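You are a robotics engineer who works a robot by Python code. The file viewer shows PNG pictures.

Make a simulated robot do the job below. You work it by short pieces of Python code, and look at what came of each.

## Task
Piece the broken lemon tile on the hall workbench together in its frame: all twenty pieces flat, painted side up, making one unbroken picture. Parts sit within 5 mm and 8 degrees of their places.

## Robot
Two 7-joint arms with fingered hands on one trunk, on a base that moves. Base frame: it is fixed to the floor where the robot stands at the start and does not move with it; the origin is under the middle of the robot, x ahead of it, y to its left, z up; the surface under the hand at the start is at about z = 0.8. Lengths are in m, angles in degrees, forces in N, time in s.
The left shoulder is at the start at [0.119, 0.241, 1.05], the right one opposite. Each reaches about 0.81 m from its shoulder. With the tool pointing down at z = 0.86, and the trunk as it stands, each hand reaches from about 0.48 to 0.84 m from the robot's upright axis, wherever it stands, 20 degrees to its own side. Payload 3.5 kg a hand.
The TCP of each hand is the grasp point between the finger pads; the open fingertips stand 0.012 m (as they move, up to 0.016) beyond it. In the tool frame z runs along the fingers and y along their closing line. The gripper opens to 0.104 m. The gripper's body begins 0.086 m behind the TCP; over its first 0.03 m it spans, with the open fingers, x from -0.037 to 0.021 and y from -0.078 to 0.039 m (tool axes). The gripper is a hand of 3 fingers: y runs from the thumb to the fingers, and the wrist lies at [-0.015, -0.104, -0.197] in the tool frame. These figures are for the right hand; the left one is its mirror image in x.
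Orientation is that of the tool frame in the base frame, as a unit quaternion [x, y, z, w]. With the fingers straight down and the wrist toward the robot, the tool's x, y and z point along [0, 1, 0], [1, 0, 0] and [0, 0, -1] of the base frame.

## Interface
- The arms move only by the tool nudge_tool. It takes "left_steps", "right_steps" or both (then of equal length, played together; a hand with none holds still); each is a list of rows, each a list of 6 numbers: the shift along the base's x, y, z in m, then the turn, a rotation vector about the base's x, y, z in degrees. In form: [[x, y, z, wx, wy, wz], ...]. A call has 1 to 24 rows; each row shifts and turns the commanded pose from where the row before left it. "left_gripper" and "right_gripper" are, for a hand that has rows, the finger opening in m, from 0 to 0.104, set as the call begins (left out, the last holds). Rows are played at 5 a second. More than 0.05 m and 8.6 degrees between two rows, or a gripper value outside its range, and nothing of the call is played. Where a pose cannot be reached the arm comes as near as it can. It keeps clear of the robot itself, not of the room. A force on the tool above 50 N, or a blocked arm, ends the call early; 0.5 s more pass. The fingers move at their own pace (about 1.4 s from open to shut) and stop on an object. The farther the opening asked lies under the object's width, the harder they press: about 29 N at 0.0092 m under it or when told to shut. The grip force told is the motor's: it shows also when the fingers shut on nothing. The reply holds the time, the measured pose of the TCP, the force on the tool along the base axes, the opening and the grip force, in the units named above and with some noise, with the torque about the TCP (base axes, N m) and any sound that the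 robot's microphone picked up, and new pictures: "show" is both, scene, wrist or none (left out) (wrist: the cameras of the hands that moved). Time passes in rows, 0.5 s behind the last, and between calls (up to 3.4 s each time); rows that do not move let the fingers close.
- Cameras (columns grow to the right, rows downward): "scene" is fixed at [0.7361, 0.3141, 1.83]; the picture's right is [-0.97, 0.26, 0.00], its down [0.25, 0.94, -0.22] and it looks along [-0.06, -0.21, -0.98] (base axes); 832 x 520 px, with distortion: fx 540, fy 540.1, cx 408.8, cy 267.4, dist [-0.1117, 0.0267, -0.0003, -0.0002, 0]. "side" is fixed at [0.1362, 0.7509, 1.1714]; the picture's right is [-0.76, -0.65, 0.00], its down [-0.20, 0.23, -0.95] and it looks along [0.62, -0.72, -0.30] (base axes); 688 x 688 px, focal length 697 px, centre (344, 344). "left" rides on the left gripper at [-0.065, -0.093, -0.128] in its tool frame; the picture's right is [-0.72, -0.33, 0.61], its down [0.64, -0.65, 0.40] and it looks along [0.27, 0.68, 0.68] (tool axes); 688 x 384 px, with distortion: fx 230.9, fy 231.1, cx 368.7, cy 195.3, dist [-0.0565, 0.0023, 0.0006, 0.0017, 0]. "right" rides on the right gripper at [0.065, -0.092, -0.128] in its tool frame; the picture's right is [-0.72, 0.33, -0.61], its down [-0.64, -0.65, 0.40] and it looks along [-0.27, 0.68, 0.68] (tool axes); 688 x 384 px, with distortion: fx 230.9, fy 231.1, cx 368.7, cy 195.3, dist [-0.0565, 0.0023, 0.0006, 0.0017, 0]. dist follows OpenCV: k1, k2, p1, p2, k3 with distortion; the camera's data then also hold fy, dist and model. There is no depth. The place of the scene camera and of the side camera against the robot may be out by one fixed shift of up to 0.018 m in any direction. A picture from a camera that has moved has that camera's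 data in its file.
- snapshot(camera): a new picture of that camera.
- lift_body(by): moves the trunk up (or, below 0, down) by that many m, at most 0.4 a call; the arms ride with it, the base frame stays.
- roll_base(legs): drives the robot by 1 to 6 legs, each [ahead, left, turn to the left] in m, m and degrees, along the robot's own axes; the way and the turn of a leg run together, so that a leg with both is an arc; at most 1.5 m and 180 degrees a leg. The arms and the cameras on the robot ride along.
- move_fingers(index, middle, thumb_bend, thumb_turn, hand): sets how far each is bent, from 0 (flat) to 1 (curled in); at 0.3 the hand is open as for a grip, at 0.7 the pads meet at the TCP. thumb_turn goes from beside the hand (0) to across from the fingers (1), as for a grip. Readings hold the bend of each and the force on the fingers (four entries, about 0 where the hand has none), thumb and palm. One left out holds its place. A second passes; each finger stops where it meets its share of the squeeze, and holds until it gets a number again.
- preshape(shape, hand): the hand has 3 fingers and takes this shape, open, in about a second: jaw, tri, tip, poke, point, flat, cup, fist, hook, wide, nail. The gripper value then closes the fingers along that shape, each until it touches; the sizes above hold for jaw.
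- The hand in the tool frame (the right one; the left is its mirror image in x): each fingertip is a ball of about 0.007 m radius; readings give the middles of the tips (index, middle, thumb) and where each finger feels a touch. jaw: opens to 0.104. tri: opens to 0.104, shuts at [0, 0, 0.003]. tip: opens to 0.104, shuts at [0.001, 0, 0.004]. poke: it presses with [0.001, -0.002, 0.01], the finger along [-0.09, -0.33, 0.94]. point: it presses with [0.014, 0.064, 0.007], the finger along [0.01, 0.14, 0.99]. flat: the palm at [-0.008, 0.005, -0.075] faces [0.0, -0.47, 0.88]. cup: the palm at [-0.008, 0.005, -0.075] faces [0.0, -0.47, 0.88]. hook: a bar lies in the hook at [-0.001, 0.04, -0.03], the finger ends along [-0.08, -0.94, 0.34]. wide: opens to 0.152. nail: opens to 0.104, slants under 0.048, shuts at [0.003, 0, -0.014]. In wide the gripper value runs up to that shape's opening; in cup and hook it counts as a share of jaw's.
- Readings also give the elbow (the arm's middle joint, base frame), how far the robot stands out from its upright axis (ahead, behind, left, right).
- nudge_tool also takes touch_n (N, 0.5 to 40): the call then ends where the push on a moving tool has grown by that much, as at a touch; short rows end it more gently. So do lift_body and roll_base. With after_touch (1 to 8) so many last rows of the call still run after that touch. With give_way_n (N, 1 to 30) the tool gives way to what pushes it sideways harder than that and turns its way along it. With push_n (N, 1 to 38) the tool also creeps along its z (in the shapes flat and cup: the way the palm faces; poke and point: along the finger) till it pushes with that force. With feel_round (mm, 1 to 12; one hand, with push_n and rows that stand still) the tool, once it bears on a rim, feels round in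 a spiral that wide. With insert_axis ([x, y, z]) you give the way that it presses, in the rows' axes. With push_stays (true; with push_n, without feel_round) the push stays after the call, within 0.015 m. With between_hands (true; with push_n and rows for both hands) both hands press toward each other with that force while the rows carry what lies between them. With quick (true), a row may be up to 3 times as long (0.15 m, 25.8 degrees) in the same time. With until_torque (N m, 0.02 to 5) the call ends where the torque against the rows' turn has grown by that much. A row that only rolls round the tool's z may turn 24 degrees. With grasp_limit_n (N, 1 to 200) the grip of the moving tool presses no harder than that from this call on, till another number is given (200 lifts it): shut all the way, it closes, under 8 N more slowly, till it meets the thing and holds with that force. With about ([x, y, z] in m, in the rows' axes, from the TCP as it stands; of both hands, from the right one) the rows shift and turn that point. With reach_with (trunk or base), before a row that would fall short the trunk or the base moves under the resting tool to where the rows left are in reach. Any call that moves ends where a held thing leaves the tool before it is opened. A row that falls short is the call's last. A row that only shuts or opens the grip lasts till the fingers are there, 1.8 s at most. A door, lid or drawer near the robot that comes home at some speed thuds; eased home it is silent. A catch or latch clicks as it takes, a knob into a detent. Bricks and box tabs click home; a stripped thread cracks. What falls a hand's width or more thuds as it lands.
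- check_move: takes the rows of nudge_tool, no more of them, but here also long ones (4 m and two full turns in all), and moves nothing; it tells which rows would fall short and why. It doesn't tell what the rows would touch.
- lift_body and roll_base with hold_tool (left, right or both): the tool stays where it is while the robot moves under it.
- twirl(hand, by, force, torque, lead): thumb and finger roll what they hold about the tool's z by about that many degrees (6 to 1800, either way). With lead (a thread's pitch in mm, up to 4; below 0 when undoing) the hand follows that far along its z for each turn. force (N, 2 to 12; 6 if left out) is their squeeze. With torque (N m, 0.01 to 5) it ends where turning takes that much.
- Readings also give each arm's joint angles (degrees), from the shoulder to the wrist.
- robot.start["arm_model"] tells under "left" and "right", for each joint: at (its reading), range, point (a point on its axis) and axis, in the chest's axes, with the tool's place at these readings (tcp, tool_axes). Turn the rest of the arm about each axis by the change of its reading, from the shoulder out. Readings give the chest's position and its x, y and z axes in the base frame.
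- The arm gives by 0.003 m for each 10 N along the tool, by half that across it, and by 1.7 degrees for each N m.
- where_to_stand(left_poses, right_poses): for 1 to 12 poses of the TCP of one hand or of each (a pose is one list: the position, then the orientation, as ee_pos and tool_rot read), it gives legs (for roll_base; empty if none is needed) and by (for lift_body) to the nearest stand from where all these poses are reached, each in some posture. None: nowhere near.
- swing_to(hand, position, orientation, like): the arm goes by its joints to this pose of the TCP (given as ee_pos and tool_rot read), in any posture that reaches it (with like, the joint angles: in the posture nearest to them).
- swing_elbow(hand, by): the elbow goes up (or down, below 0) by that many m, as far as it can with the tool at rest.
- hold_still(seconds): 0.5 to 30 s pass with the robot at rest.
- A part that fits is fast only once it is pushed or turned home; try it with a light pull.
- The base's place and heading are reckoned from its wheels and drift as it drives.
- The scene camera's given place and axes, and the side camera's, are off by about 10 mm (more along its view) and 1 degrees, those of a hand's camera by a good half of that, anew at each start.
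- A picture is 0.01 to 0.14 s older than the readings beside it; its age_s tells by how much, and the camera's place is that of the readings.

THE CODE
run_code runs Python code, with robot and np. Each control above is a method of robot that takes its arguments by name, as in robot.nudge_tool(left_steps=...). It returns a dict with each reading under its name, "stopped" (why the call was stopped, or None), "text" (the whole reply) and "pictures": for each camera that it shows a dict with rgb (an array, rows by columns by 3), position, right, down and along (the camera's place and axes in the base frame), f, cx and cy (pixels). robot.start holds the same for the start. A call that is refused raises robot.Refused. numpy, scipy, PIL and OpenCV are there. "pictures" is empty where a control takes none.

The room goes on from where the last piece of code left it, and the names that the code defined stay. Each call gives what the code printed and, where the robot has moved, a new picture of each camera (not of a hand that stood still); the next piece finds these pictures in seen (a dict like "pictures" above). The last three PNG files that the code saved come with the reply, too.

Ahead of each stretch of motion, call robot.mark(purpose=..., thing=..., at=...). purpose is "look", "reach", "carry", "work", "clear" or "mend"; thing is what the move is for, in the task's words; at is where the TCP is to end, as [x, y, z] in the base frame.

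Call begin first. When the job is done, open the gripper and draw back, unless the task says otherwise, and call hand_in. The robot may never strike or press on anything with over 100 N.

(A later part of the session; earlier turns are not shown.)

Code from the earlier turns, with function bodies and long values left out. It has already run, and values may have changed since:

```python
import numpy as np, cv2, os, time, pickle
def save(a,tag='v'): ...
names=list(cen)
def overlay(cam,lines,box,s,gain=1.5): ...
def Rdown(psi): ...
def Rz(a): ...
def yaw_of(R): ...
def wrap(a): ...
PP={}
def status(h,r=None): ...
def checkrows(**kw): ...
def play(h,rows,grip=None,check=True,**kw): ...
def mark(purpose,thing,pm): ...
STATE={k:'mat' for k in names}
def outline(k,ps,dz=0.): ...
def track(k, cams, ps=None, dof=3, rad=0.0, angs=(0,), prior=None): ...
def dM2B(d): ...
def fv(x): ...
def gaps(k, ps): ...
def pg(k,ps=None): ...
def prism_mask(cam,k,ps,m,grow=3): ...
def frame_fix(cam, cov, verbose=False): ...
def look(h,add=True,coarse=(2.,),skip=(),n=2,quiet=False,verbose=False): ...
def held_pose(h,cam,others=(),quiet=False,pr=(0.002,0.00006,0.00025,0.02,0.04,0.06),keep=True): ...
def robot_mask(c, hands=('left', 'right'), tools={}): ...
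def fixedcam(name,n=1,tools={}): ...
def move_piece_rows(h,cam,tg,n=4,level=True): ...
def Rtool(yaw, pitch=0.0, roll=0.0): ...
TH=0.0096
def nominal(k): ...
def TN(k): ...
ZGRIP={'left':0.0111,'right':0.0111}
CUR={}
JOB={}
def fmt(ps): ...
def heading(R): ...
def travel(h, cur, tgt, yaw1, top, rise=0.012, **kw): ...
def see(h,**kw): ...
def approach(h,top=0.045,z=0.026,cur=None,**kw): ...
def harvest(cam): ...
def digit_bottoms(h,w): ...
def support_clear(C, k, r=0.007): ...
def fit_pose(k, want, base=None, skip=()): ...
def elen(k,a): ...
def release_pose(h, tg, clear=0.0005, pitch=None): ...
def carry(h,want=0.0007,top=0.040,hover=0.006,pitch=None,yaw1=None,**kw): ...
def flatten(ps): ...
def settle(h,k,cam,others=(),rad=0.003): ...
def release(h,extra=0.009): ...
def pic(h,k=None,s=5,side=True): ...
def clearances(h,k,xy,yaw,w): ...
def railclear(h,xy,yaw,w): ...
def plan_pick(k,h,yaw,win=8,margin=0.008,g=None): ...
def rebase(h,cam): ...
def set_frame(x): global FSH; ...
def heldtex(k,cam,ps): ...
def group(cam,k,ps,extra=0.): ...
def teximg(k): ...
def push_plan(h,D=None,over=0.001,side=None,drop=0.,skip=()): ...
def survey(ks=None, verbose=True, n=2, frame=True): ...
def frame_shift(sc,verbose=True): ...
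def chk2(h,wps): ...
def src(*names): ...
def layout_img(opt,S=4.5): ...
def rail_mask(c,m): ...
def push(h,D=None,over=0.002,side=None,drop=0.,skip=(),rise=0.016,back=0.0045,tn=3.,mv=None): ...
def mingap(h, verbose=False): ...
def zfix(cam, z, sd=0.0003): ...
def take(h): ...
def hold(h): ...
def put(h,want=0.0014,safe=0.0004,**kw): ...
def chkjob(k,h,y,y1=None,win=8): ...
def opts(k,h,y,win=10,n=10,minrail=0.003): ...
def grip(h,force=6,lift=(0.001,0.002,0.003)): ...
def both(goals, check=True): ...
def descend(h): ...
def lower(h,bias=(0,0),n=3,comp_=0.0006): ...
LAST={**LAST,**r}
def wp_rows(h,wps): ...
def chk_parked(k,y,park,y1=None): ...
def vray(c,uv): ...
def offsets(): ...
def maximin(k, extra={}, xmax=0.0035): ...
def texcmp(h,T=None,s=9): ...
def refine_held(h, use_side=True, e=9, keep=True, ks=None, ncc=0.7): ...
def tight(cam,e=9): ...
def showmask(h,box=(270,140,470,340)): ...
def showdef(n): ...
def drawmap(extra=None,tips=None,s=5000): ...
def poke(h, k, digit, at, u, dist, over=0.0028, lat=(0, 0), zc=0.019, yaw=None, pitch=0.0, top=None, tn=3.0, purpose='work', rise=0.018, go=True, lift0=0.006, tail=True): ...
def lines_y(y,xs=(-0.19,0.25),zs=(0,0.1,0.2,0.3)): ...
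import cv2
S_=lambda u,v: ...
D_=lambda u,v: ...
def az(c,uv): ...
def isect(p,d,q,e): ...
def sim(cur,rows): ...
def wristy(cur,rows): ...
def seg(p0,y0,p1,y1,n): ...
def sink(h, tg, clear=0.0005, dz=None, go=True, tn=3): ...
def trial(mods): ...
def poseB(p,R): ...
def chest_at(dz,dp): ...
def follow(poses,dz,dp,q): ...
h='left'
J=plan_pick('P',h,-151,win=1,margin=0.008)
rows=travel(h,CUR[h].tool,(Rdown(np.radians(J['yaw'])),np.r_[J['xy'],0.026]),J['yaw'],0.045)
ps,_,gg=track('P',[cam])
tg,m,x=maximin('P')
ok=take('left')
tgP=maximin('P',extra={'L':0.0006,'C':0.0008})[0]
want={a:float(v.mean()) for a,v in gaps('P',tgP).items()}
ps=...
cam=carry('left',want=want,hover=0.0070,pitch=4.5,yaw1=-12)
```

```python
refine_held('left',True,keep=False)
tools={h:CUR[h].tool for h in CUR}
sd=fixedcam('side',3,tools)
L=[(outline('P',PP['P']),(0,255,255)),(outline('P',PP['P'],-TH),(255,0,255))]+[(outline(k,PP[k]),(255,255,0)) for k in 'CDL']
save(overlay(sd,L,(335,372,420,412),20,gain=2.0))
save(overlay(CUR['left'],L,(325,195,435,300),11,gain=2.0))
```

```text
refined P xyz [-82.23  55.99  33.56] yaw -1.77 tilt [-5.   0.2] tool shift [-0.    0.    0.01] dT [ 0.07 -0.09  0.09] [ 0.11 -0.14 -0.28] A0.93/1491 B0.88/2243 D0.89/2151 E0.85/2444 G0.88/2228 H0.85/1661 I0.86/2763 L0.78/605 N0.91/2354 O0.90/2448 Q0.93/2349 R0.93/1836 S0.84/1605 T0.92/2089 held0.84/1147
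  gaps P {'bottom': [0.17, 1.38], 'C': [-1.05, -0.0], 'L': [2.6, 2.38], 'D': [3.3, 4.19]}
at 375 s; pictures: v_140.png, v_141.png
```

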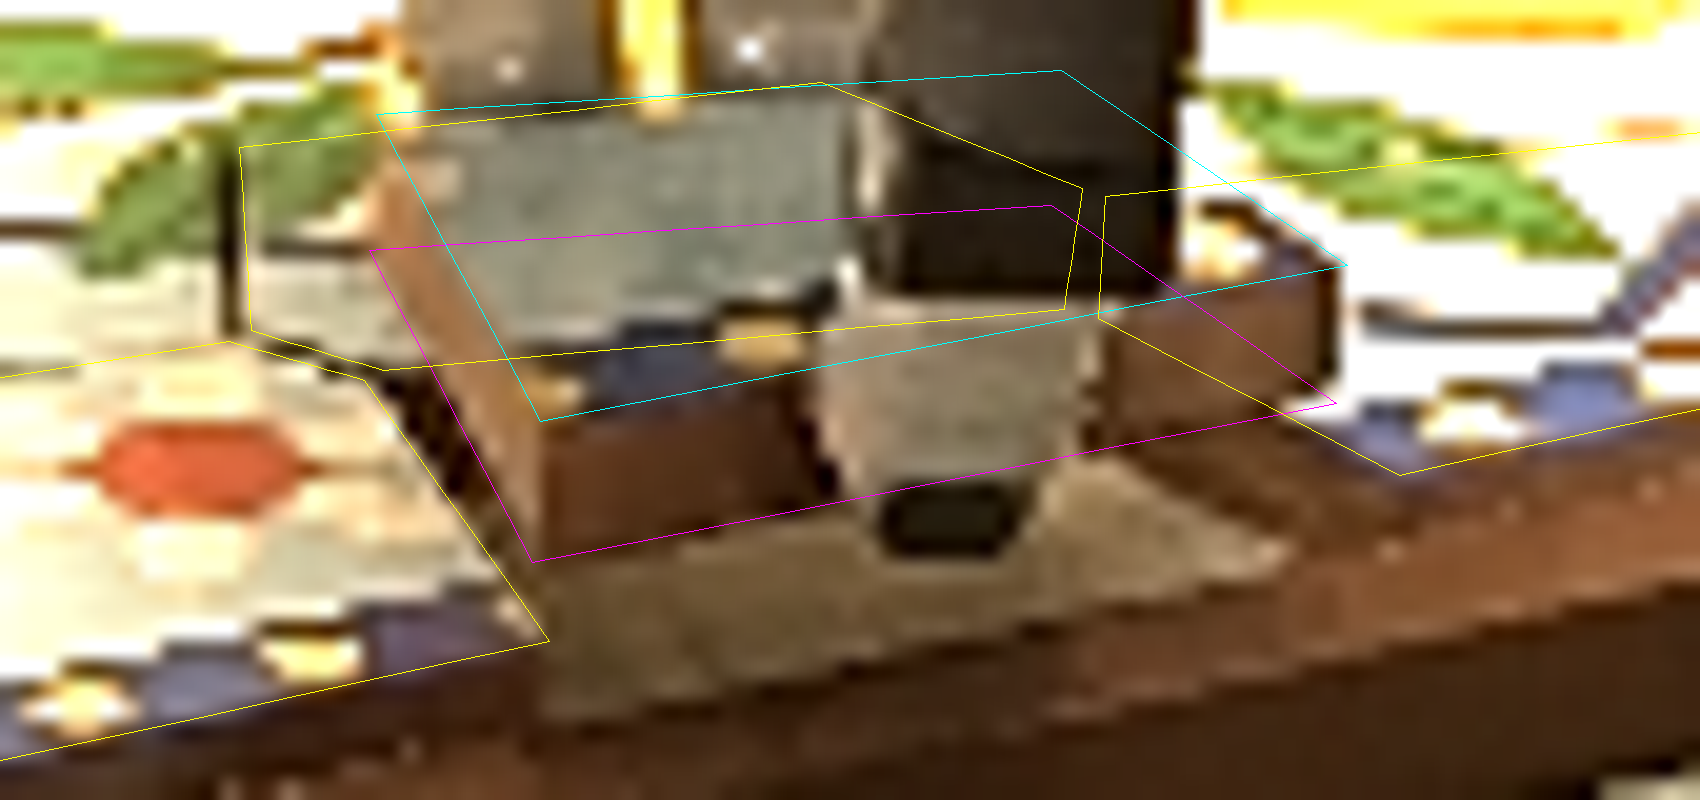

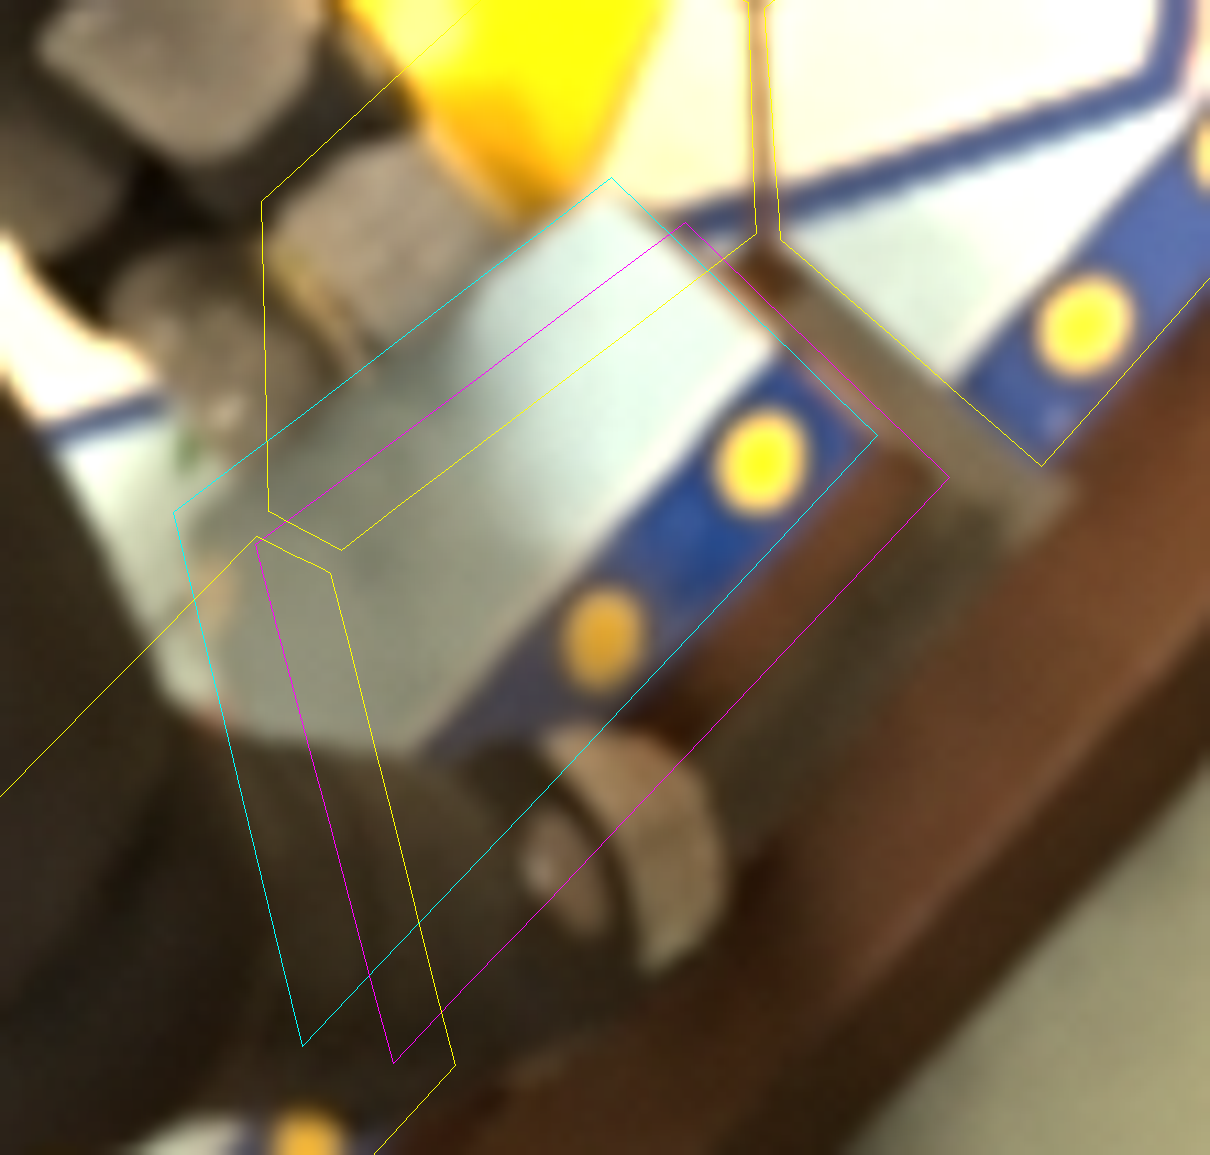

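```python
refine_held('left',True)
sink('left',tgP); m=mingap('left',True); refine_held('left',True,keep=False); print(LAST['left_touch'])
pic('left')
```

```text
refined P xyz [-82.23  55.99  33.56] yaw -1.77 tilt [-5.   0.2] tool shift [-0.    0.    0.01] dT [ 0.07 -0.09  0.09] [ 0.11 -0.14 -0.28] A0.93/1491 B0.88/2243 D0.89/2151 E0.85/2444 G0.88/2228 H0.85/1661 I0.86/2763 L0.78/605 N0.91/2354 O0.90/2448 Q0.93/2349 R0.93/1836 S0.84/1605 T0.92/2089 held0.84/1147
  gaps P {'bottom': [0.17, 1.38], 'C': [-1.05, -0.0], 'L': [2.6, 2.38], 'D': [3.3, 4.19]}
  sink [-0.   -2.16  0.  ] yaw 1.21 dz -7.8 digits [0.5 0.7 0.6] bottom [14.6 14.6 18.2 17.4]
  >> left joints allow a turn about the tool's z of: [40.0, -100.0]
 look left tcp [-80.79  53.64  27.23] sd [0.17 0.08 0.2 ] yaw -10.59 tilt [ 5.1 -0.2] vs pred [ 0.1  0.4 -0.1] DEOBTARN fr 0
  err [ 0.56  0.66 -0.4 ] F [0.6, -0.4, -0.2] ff [3.3, 2.2, 0.0, 0.0, 5.6] None
 held P xyz [-81.8   53.83  25.25] yaw 0.51 tilt [-5.5 -0.2] slip [-0.69 -0.    0.05] [-0.33  0.43 -1.37] ncc [0.99]
 refined P xyz [-81.96  53.84  25.34] yaw 0.79 tilt [-5.4 -0.2] tool shift [-0.12 -0.03  0.14] dT [ 0.03 -0.06  0.05] [-0.01 -0.07 -0.25] A0.93/1418 B0.88/2243 D0.89/2151 E0.84/2444 G0.88/2228 H0.85/1661 I0.83/2763 N0.90/2354 O0.89/2448 Q0.92/2349 R0.92/1836 S0.83/1605 T0.92/2089 held0.85/1127
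  gaps P {'bottom': [1.73, 0.39], 'C': [2.03, 1.13], 'L': [2.82, 0.58], 'D': [1.67, 1.15]}
  bottom [14.  14.1 18.1 17. ] digits [np.float64(0.3), np.float64(0.5), np.float64(0.7)]
  open edges {'bottom': np.float64(0.39), 'C': np.float64(1.13), 'L': np.float64(0.58), 'D': np.float64(1.15)}
 refined P xyz [-81.99  53.87  25.31] yaw 0.90 tilt [-5.4 -0.2] tool shift [-0.01 -0.    0.01] dT [ 0.03 -0.03  0.03] [ 0.01 -0.05 -0.12] A0.93/1421 B0.88/2243 D0.89/2151 E0.84/2444 G0.88/2228 H0.85/1661 I0.83/2763 N0.90/2354 O0.89/2448 Q0.92/2349 R0.92/1836 S0.83/1605 T0.92/2089 held0.85/1130
  gaps P {'bottom': [1.76, 0.3], 'C': [2.06, 1.08], 'L': [2.91, 0.57], 'D': [1.72, 1.14]}
[[-0.0054, 0.0174, 0.0035], [0.0108, 0.018, 0.0036], [0.0003, -0.0204, 0.0028]]
at 376 s; pictures: scene, left, side, v_142.png
```

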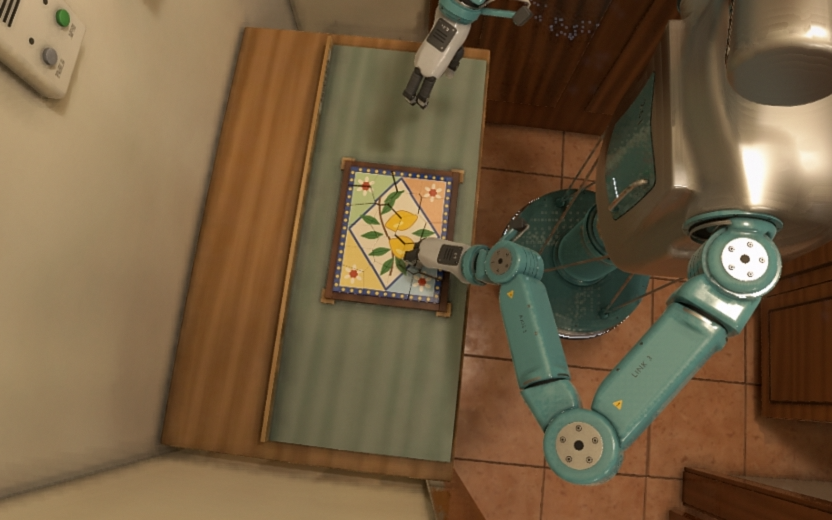

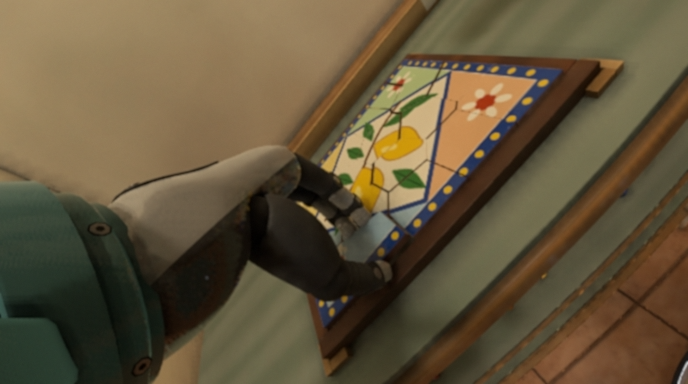

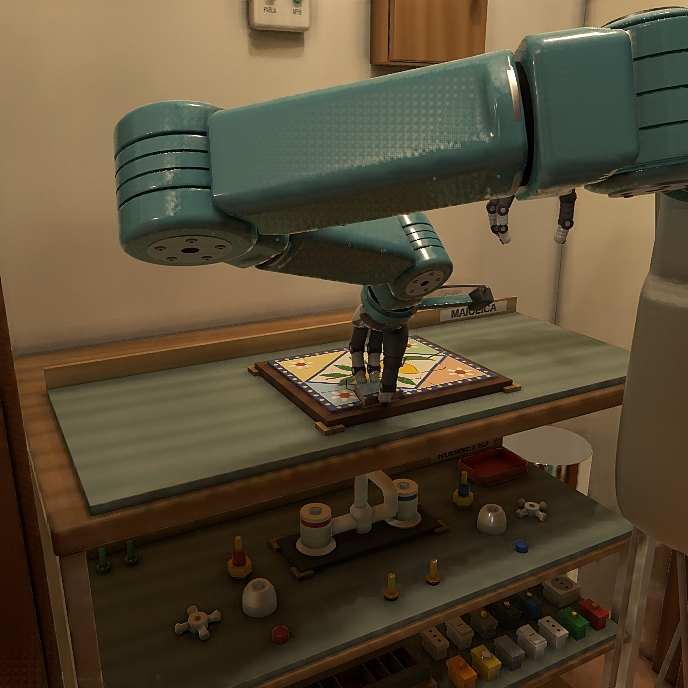

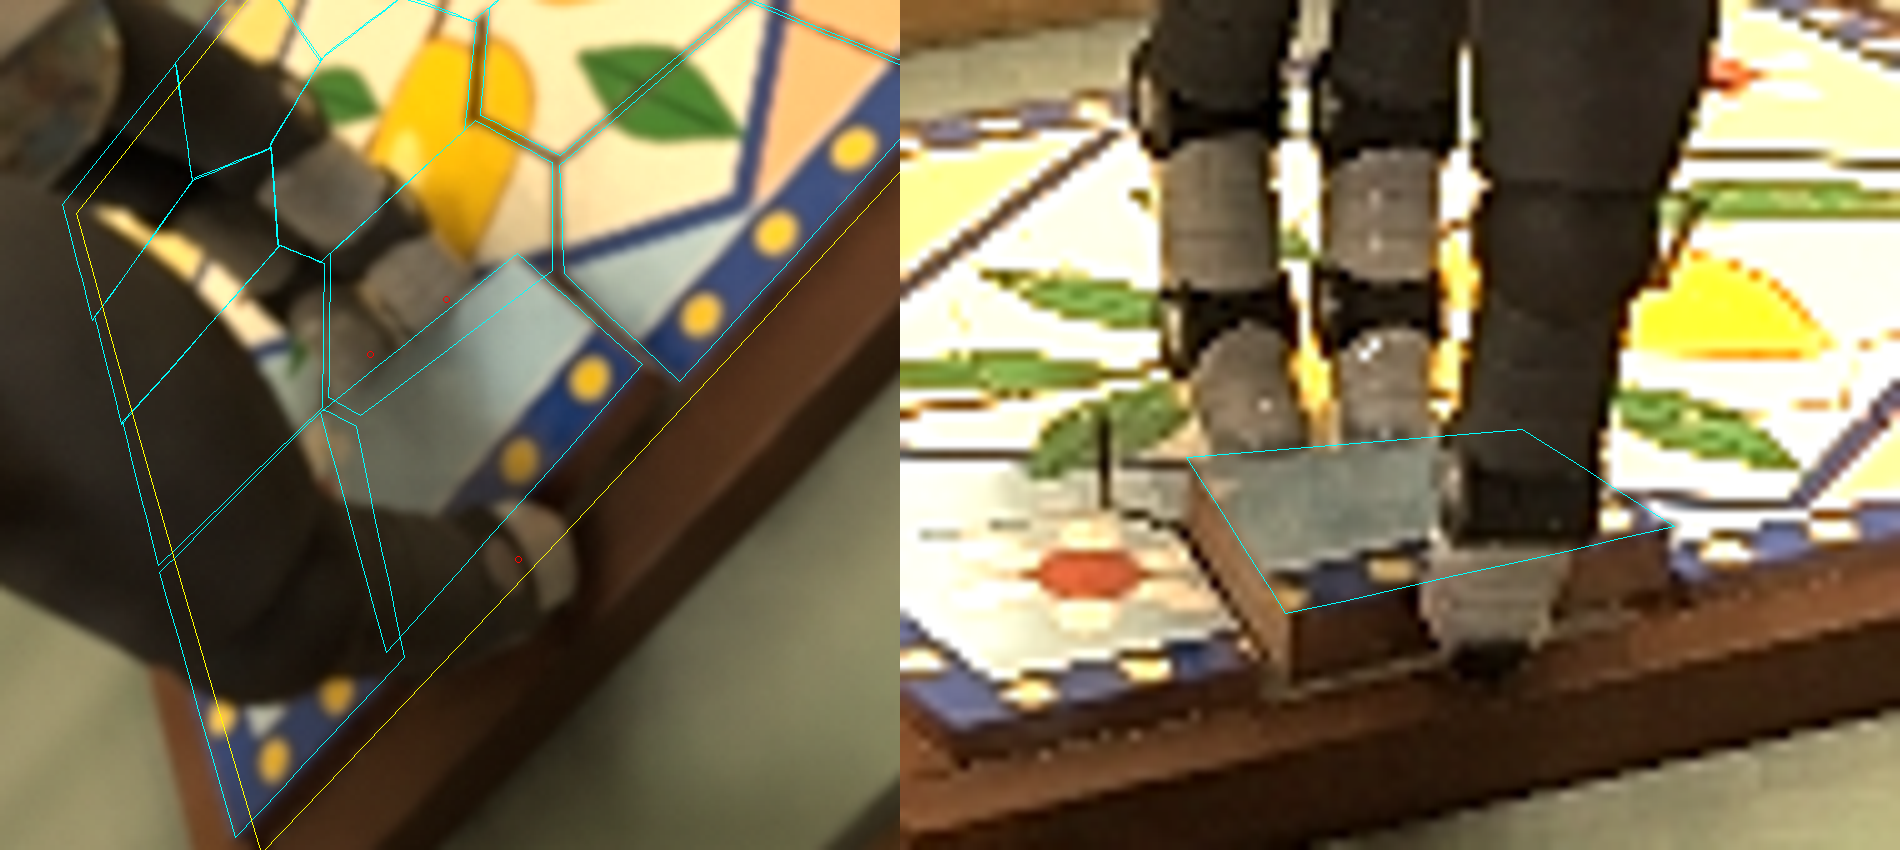

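```python
fl=flatten(PP['P']); b=(Rz(np.radians(-0.95))@fl[0],fl[1]+[-0.0002,0.0,0]); pg('P',b)
sink('left',b,dz=0.0); m=mingap('left',True); refine_held('left',True,keep=False); print(LAST['left_touch'])
pic('left')
```

```text
gaps P {'bottom': [1.06, 0.67], 'C': [1.66, 1.49], 'L': [2.61, 1.12], 'D': [1.49, 1.49]}
  sink [-0.2  0.   0. ] yaw -0.95 dz 0.0 digits [0.3 0.5 0.3] bottom [14.  14.1 18.1 17. ]
  >> left joints allow a turn about the tool's z of: [40.0, -100.0]
 look left tcp [-80.9   53.46  27.14] sd [0.17 0.08 0.2 ] yaw -11.27 tilt [ 5.  -0.2] vs pred [-0.6  0.4 -0.2] DEOBTARN fr 0
  err [ 0.21 -0.14 -0.24] F [0.5, -0.5, -0.7] ff [3.3, 2.9, 0.0, 0.0, 6.3] None
 held P xyz [-81.9   54.02  25.15] yaw -0.32 tilt [-5.5 -0.3] slip [ 0.33  0.   -0.04] [-0.01  0.14  0.4 ] ncc [1.0]
 refined P xyz [-82.05  53.95  25.21] yaw -0.22 tilt [-5.4 -0.2] tool shift [-0.14 -0.07  0.09] dT [ 0.   -0.02  0.03] [ 0.02 -0.11 -0.03] A0.93/1352 B0.87/2243 D0.89/2151 E0.84/2444 G0.87/2228 H0.85/1661 I0.84/2763 N0.90/2354 O0.89/2448 Q0.92/2349 R0.92/1836 S0.83/1605 T0.92/2089 held0.85/1147
  gaps P {'bottom': [1.14, 0.81], 'C': [1.5, 1.37], 'L': [2.51, 1.07], 'D': [1.58, 1.62]}
  bottom [13.9 14.1 18.  16.9] digits [np.float64(0.1), np.float64(0.3), np.float64(0.5)]
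  open edges {'bottom': np.float64(0.81), 'C': np.float64(1.37), 'L': np.float64(1.07), 'D': np.float64(1.58)}
 refined P xyz [-82.07  53.95  25.2 ] yaw -0.24 tilt [-5.4 -0.1] tool shift [-0.01 -0.    0.01] dT [-0.01 -0.01  0.02] [ 0.03 -0.09  0.01] A0.93/1354 B0.87/2243 D0.89/2151 E0.84/2444 G0.87/2228 H0.85/1661 I0.84/2763 N0.90/2354 O0.89/2448 Q0.92/2349 R0.92/1836 S0.83/1605 T0.92/2089 held0.85/1149
  gaps P {'bottom': [1.12, 0.8], 'C': [1.51, 1.39], 'L': [2.52, 1.08], 'D': [1.56, 1.61]}
[[-0.0057, 0.0166, 0.004], [0.0107, 0.0185, 0.004], [0.001, -0.0201, 0.0028]]
at 376 s; pictures: scene, side, v_143.png
```

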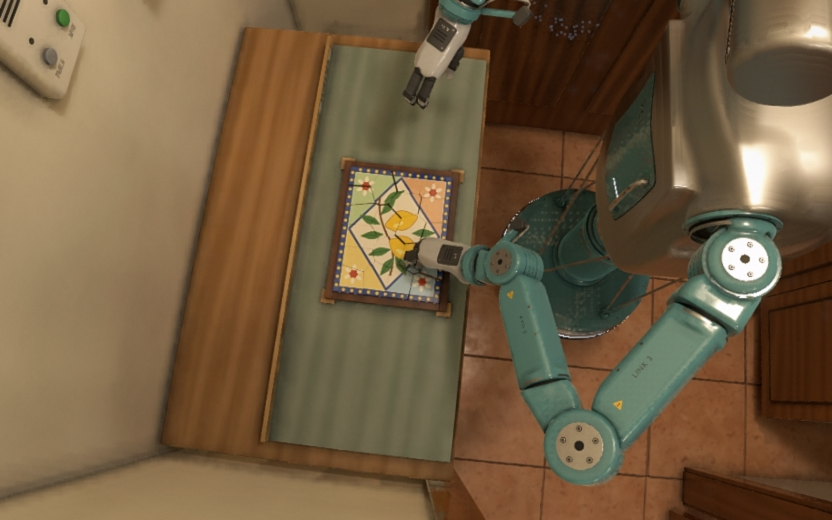

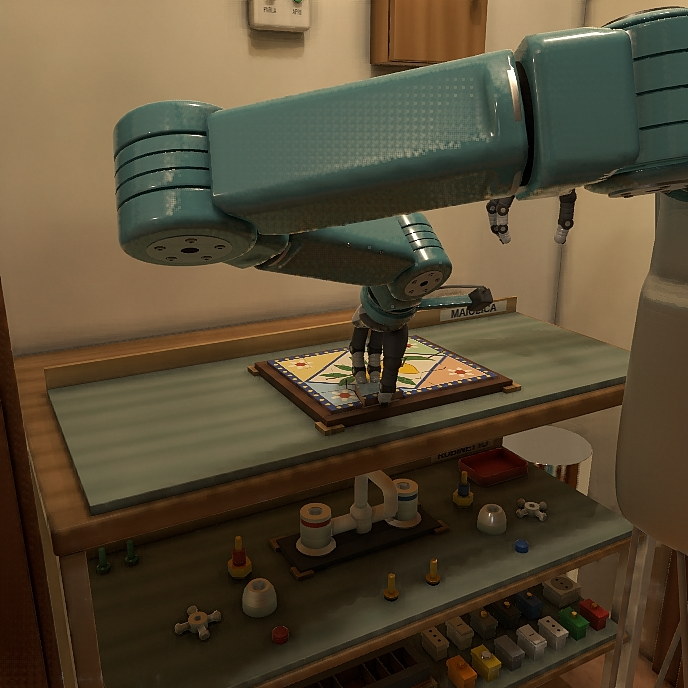

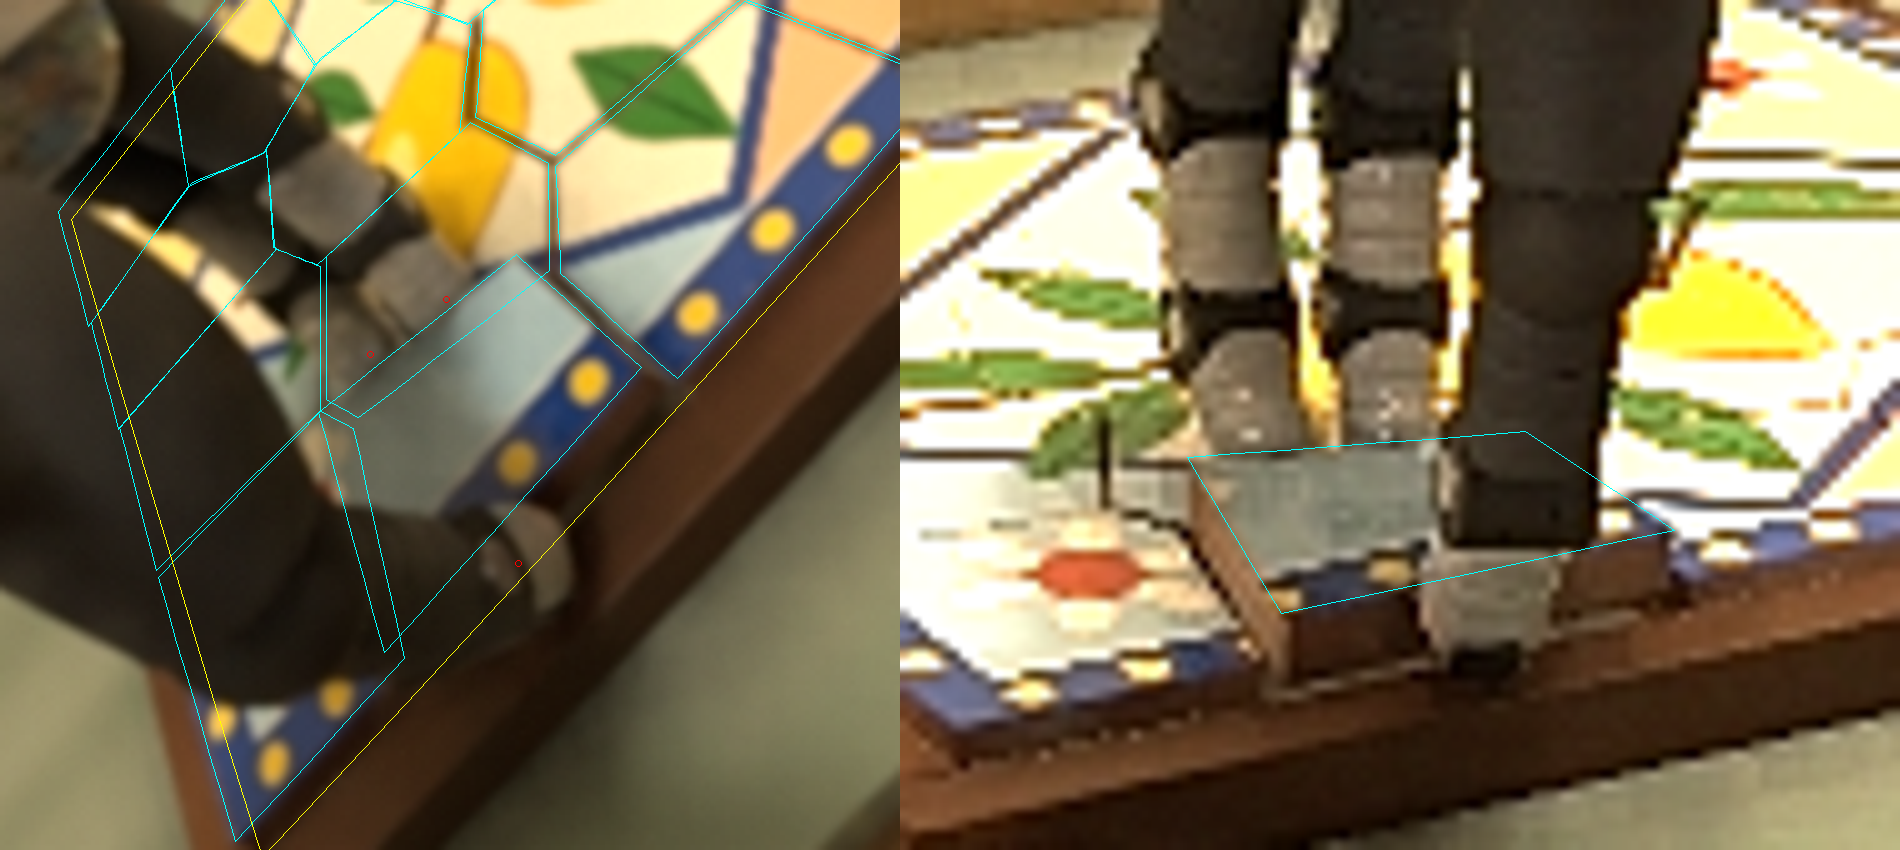

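```python
cam=release('left'); status('left'); pic('left')
```

```text
>> left joints allow a turn about the tool's z of: [40.0, -100.0]
 look left tcp [-80.91  53.28  27.45] sd [0.17 0.08 0.2 ] yaw -11.44 tilt [ 5.  -0.2] vs pred [-0.7  0.2 -0.1] DEOBTARN fr 0
  lies P xyz [-80.7   54.68  17.1 ] yaw -1.32 tilt [0. 0.] ncc [0.87] | free xyz [-80.63  54.91  17.1 ] yaw -0.61 tilt [-0.3 -1. ] [0.87]
  gaps P {'bottom': [1.5, 2.27], 'C': [0.12, 0.83], 'L': [1.37, 0.79], 'D': [2.0, 2.64]}
  drift [0.9  0.71 0.  ] ff [0.1, 0.0, 0.0, 0.1, 0.2]
 left t377.6 pM [-81.4  52.5  27.8] yaw -11.3 F [0.9, -0.4, -0.3] w 0.0406 grip 0.0 ff [0.1, 0.0, 0.0, 0.1, 0.2] q [84, 60, -104, 130, 22, -61, 80] elb [-0.29  0.34  0.3 ]
at 378 s; pictures: scene, left, side, v_144.png
```

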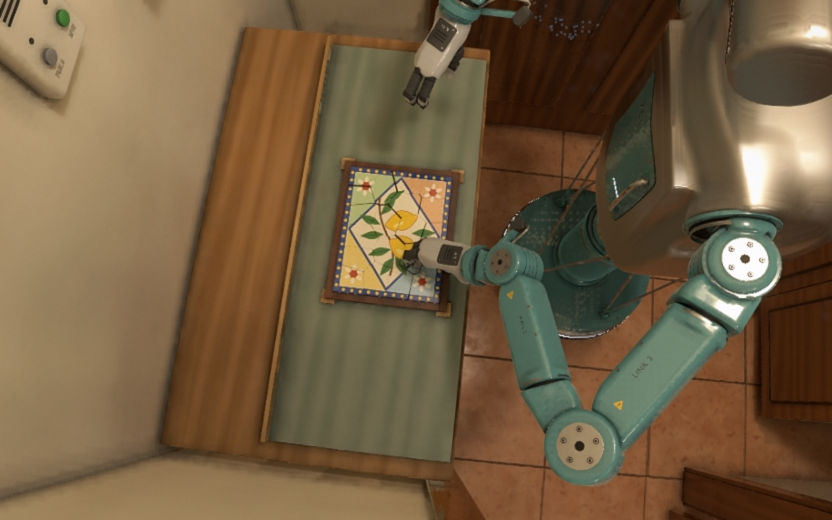

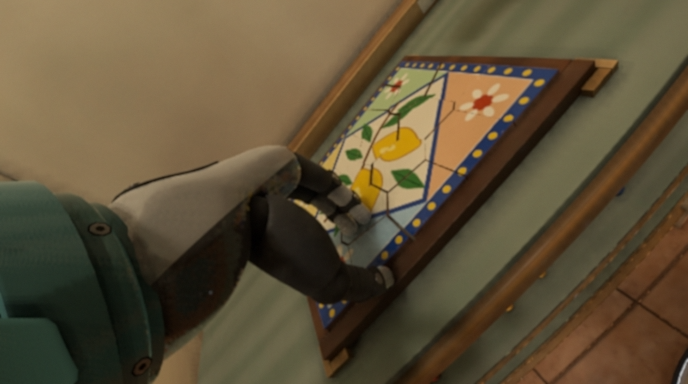

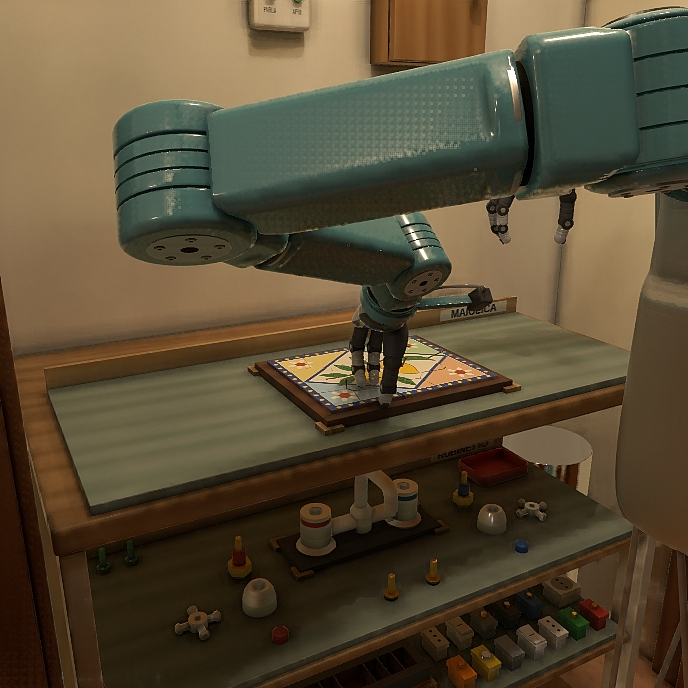

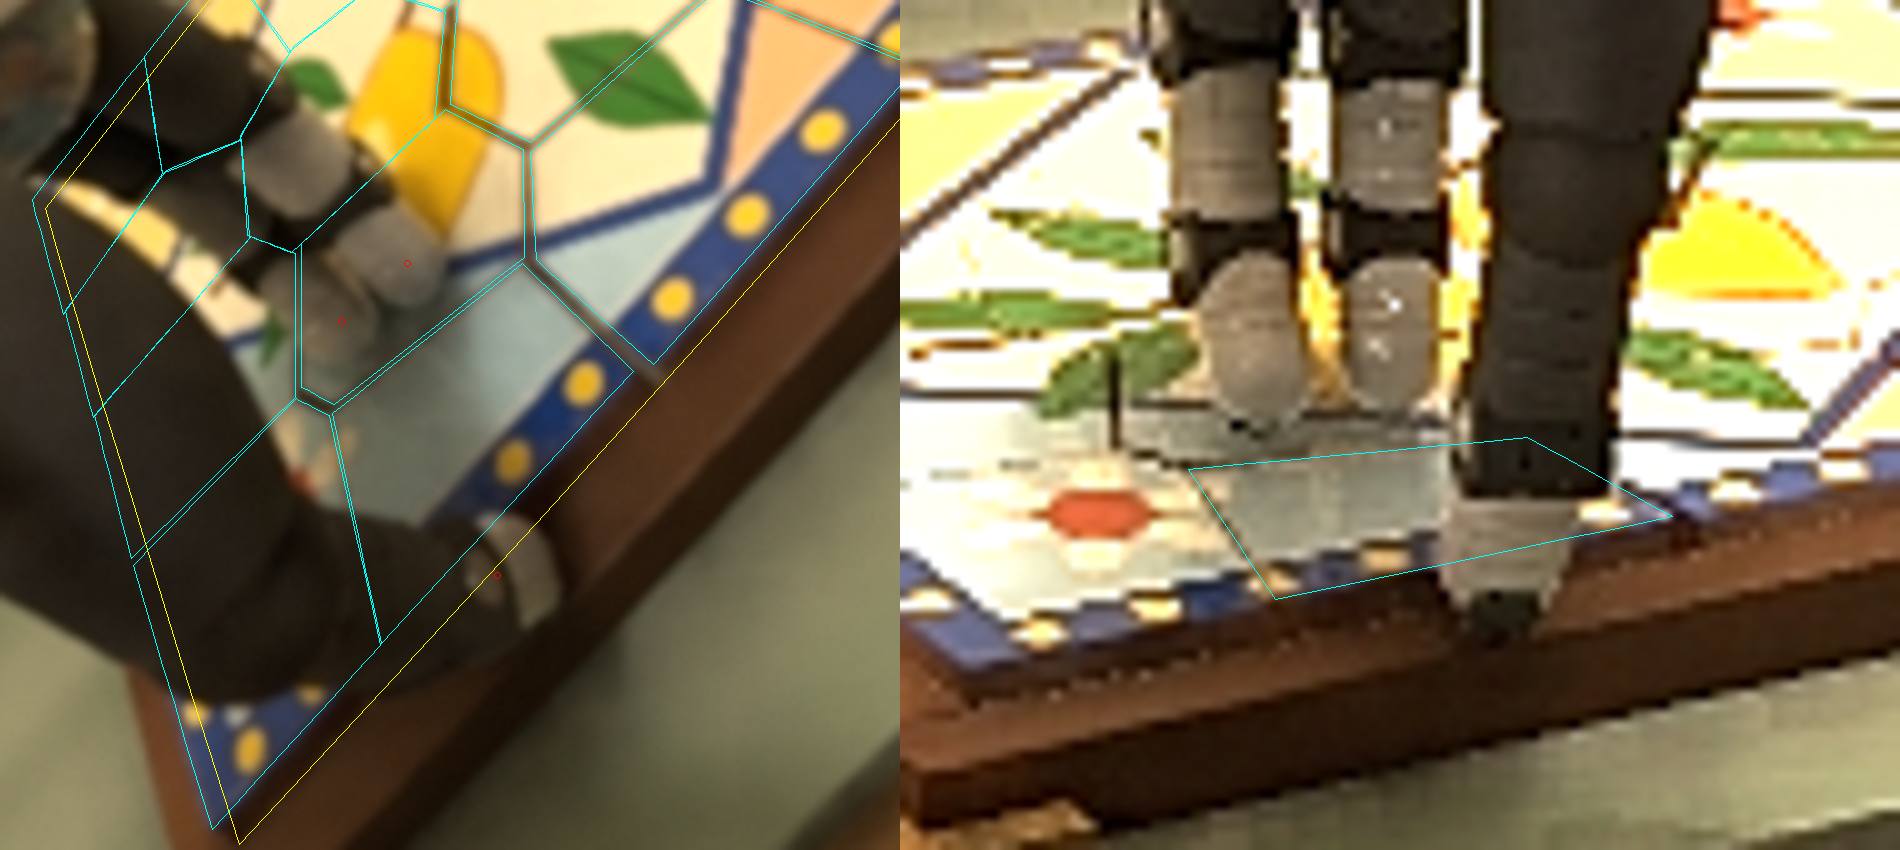

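```python
STATE['P']='set'; h='left'; end=np.array([-0.05,0.25,0.14])
mark('clear',TN('P'),end)
r=play(h,[list(dM2B(np.r_[-0.0004,0,0.005]))+[0,0,0],list(dM2B(np.r_[0,0.003,0.015]))+[0,0,0]],check=False)
camA=see(h,n=3,add=False)
rows=travel(h,CUR[h].tool,(Rdown(np.radians(0)),end),0,0.14,rise=0.01); print(len(rows),checkrows(left_steps=rows)); print((wristy(CUR[h].tool,rows)*1e3).round(0).T)
r=play(h,rows,grip=0.08); see(h); see('right'); status('left'); status('right')
sc=survey(frame=False); offsets()
```

```text
>> left joints allow a turn about the tool's z of: [40.0, -100.0]
 look left tcp [-82.15  55.54  47.08] sd [0.16 0.09 0.22] yaw -11.49 tilt [ 5.  -0.3] vs pred [0.4 0.5 0.4] DPELOBTAR fr 0
9 (True, 'every row is in reach')
[[-198. -198. -195. -190. -183. -176. -169. -163. -158. -154.]
 [  92.   94.  102.  121.  149.  182.  213.  238.  255.  264.]]
  >> left joints allow a turn about the tool's z of: [190.0, -140.0]
 look left tcp [-49.56 250.62 140.16] sd [0.23 0.18 0.34] yaw -0.06 tilt [ 0.1 -0.3] vs pred [ 0.9  0.5 -0.5] CPJLFDABMKN fr 0
 look right tcp [ -49.21 -215.54  191.84] sd [0.29 0.24 0.36] yaw 55.28 tilt [ 0.1 -0.3] vs pred [ 0.3  0.  -0.1] ORETQDBHNSP fr 0
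 left t380.7 pM [-51.1 250.5 141.5] yaw 0.1 F [0.1, 0.6, -0.5] w 0.0806 grip 0.0 ff [0.1, 0.0, 0.0, 0.0, 0.1] q [100, 85, -94, 117, 66, -56, 39] elb [-0.41  0.39  0.36]
 right t380.7 pM [ -49.  -217.8  192. ] yaw 55.2 F [-0.4, 0.3, -0.5] w 0.0591 grip 0.0 ff [0.1, 0.1, 0.0, 0.0, 0.1] q [84, 36, -64, 110, 74, -74, 15] elb [-0.21 -0.55  0.3 ]
 survey A(-0.01 0.01 0.00|0.96) B(0.01 0.00 0.02|0.91) C(-0.01 -0.02 -0.01|0.95) D(-0.00 -0.00 0.01|0.97) E(-0.00 -0.00 0.02|0.95) F(0.00 -0.01 0.01|0.97) G(0.00 -0.00 0.01|0.98) H(-0.01 0.00 0.02|0.95) I(-0.00 -0.00 0.01|0.95) J(-0.00 0.00 -0.01|0.96) K(-0.00 0.00 -0.00|0.96) L(0.01 0.02 -0.04|0.97) M(0.01 -0.01 -0.00|0.98) N(-0.00 0.00 0.00|0.96) O(0.00 0.00 0.00|0.96) P(-0.08 0.01 0.04|0.96) Q(-0.00 -0.00 0.00|0.98) R(-0.00 0.01 0.00|0.97) S(-0.01 0.00 -0.03|0.97) T(-0.00 0.00 -0.01|0.96)
A(1.4,0.9,-1.9°) B(0.2,-2.1,-0.5°) C(1.4,1.1,0.2°) D(-0.8,-0.9,0.4°) E(-0.3,-1.0,0.4°) F(1.4,0.2,-0.9°) G(0.6,2.6,-1.1°) H(0.7,-0.8,-0.3°) I(0.9,1.9,-0.8°) J(1.9,0.7,-1.3°) K(0.9,1.1,-0.4°) L(1.5,-0.7,-1.5°) M(1.1,0.7,-0.2°) N(1.0,1.8,-0.7°) O(-0.8,-0.6,0.1°) P(1.2,1.1,-0.7°) Q(1.6,-0.6,-0.5°) R(-1.4,-0.6,-0.0°) S(0.7,1.9,-0.1°) T(0.4,-0.7,-0.5°)
at 381 s; pictures: scene, left, side
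```

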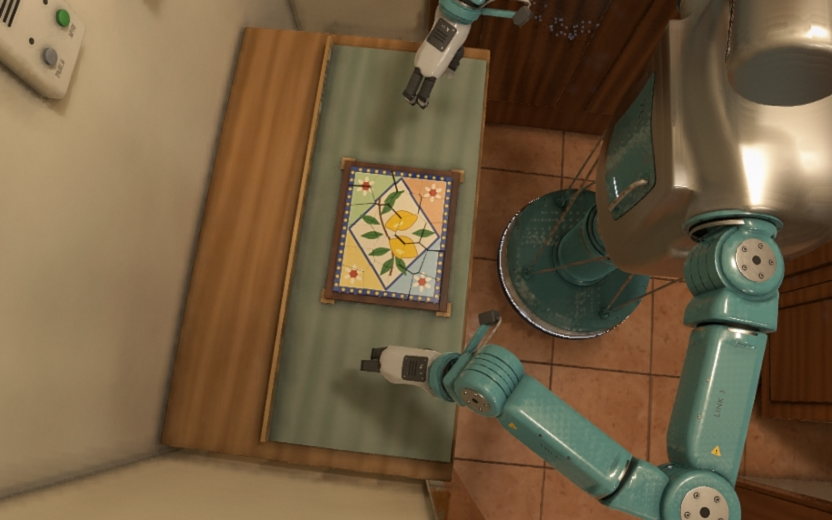

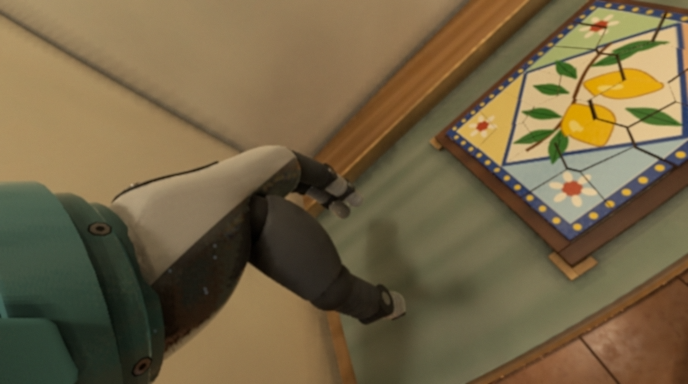

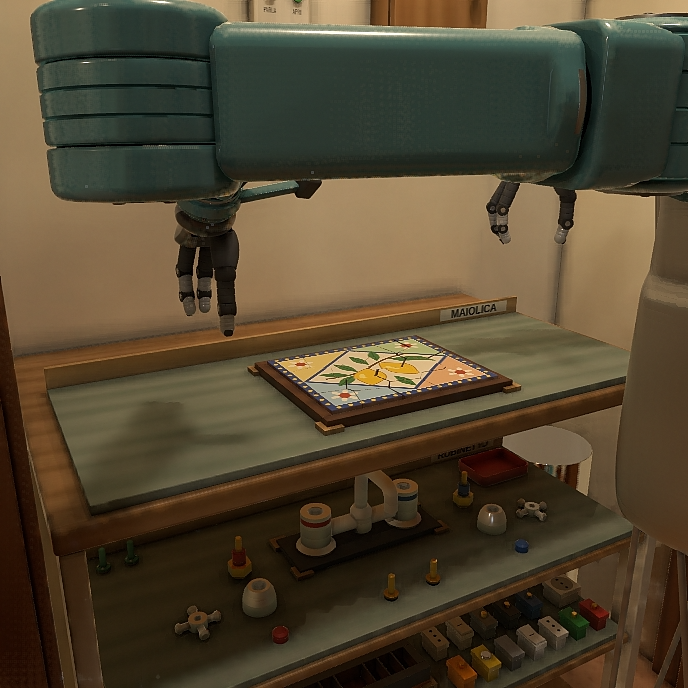

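```python
tools={h:CUR[h].tool for h in CUR}
sc=fixedcam('scene',4,tools); sd=fixedcam('side',4,tools); cl=see('left',n=4,add=False,quiet=True); cr=see('right',n=4,add=False,quiet=True)
worst=[]
for k in names:
    cams=[c for c in (sc,sd,cl,cr) if group(c,k,PP[k])]
    p6,_,g6=track(k,cams,PP[k],dof=6,prior=[0.002,0.002,0.003,0.1,0.1,0.1])
    o=outline(k,p6); on=outline(k,nominal(k)); vd=np.linalg.norm((o-on)[:,:2],axis=1).max()
    print(k,'off %.1f mm %.1f deg, worst corner %.1f mm, top z %.1f (corners %.1f..%.1f) tilt %.1f'%(np.linalg.norm((p6[1]-nominal(k)[1])[:2])*1e3,np.degrees(wrap(yaw_of(p6[0])-yaw_of(nominal(k)[0]))),vd*1e3,p6[1][2]*1e3,o[:,2].min()*1e3,o[:,2].max()*1e3,np.degrees(np.arccos(p6[0][2,2]))),len(cams),[round(g['ncc'],2) for g in g6])
G=[(max(v)*1e3,k,a) for k in names for a,v in gaps(k,PP[k]).items()]; G.sort(reverse=True); print([(round(g,1),k,a) for g,k,a in G[:10]])
save(cv2.resize(np.clip(sc.rgb[150:325,310:475].astype(float)*1.2,0,255).astype(np.uint8),None,fx=6,fy=6,interpolation=cv2.INTER_CUBIC))
save(cv2.resize(np.clip(sd.rgb[320:445,240:530].astype(float)*1.3,0,255).astype(np.uint8),None,fx=6,fy=6,interpolation=cv2.INTER_CUBIC))
save(cv2.resize(np.clip(cl.rgb[0:280,425:688].astype(float)*1.2,0,255).astype(np.uint8),None,fx=4,fy=4,interpolation=cv2.INTER_CUBIC))
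```

```text
A off 2.0 mm -1.8 deg, worst corner 3.1 mm, top z 17.1 (corners 17.0..17.2) tilt 0.2 4 [0.96, 0.83, 0.92, 0.93]
B off 2.1 mm -0.6 deg, worst corner 2.4 mm, top z 17.0 (corners 16.8..17.2) tilt 0.4 4 [0.91, 0.74, 0.89, 0.9]
C off 2.2 mm -0.0 deg, worst corner 2.2 mm, top z 17.1 (corners 17.0..17.2) tilt 0.1 4 [0.95, 0.87, 0.88, 0.93]
D off 0.9 mm 0.4 deg, worst corner 1.1 mm, top z 17.1 (corners 17.0..17.2) tilt 0.1 4 [0.97, 0.86, 0.91, 0.95]
E off 0.9 mm 0.4 deg, worst corner 1.2 mm, top z 17.0 (corners 16.9..17.2) tilt 0.2 3 [0.95, 0.84, 0.93]
F off 1.7 mm -0.9 deg, worst corner 2.3 mm, top z 17.1 (corners 17.0..17.2) tilt 0.2 4 [0.97, 0.89, 0.91, 0.86]
G off 2.9 mm -1.1 deg, worst corner 3.4 mm, top z 17.1 (corners 17.0..17.2) tilt 0.2 4 [0.98, 0.77, 0.93, 0.94]
H off 1.4 mm -0.3 deg, worst corner 1.6 mm, top z 17.0 (corners 16.9..17.1) tilt 0.3 4 [0.95, 0.8, 0.91, 0.94]
I off 2.4 mm -0.6 deg, worst corner 2.8 mm, top z 17.0 (corners 16.8..17.3) tilt 0.4 4 [0.95, 0.79, 0.91, 0.86]
J off 2.4 mm -1.3 deg, worst corner 3.2 mm, top z 17.1 (corners 17.0..17.2) tilt 0.2 4 [0.96, 0.85, 0.94, 0.93]
K off 1.8 mm -0.3 deg, worst corner 2.0 mm, top z 17.1 (corners 16.9..17.3) tilt 0.3 4 [0.96, 0.86, 0.92, 0.82]
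L off 1.9 mm -1.5 deg, worst corner 2.7 mm, top z 17.1 (corners 17.0..17.2) tilt 0.2 4 [0.97, 0.85, 0.95, 0.95]
M off 1.7 mm -0.2 deg, worst corner 1.8 mm, top z 17.1 (corners 16.9..17.4) tilt 0.4 4 [0.98, 0.8, 0.93, 0.8]
N off 2.3 mm -0.7 deg, worst corner 2.7 mm, top z 17.1 (corners 17.1..17.1) tilt 0.0 4 [0.96, 0.85, 0.93, 0.92]
O off 0.7 mm 0.2 deg, worst corner 0.8 mm, top z 17.1 (corners 17.1..17.1) tilt 0.0 3 [0.96, 0.84, 0.96]
P off 2.0 mm -0.7 deg, worst corner 2.4 mm, top z 17.2 (corners 17.0..17.4) tilt 0.5 4 [0.96, 0.85, 0.9, 0.93]
Q off 2.1 mm -0.5 deg, worst corner 2.4 mm, top z 17.0 (corners 17.0..17.1) tilt 0.2 4 [0.98, 0.81, 0.96, 0.97]
R off 1.1 mm -0.1 deg, worst corner 1.1 mm, top z 17.1 (corners 17.1..17.1) tilt 0.0 4 [0.97, 0.9, 0.93, 0.96]
S off 2.4 mm -0.1 deg, worst corner 2.5 mm, top z 17.1 (corners 16.9..17.2) tilt 0.2 4 [0.97, 0.8, 0.94, 0.91]
T off 1.0 mm -0.4 deg, worst corner 1.2 mm, top z 17.1 (corners 17.0..17.1) tilt 0.2 4 [0.96, 0.88, 0.91, 0.96]
[(np.float64(3.9), 'A', 'B'), (np.float64(3.8), 'B', 'A'), (np.float64(3.4), 'R', 'Q'), (np.float64(3.4), 'Q', 'R'), (np.float64(3.3), 'H', 'S'), (np.float64(3.3), 'S', 'H'), (np.float64(2.9), 'N', 'Q'), (np.float64(2.9), 'Q', 'N'), (np.float64(2.7), 'N', 'T'), (np.float64(2.7), 'T', 'N')]
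at 381 s; pictures: v_145.png, v_146.png, v_147.png
```

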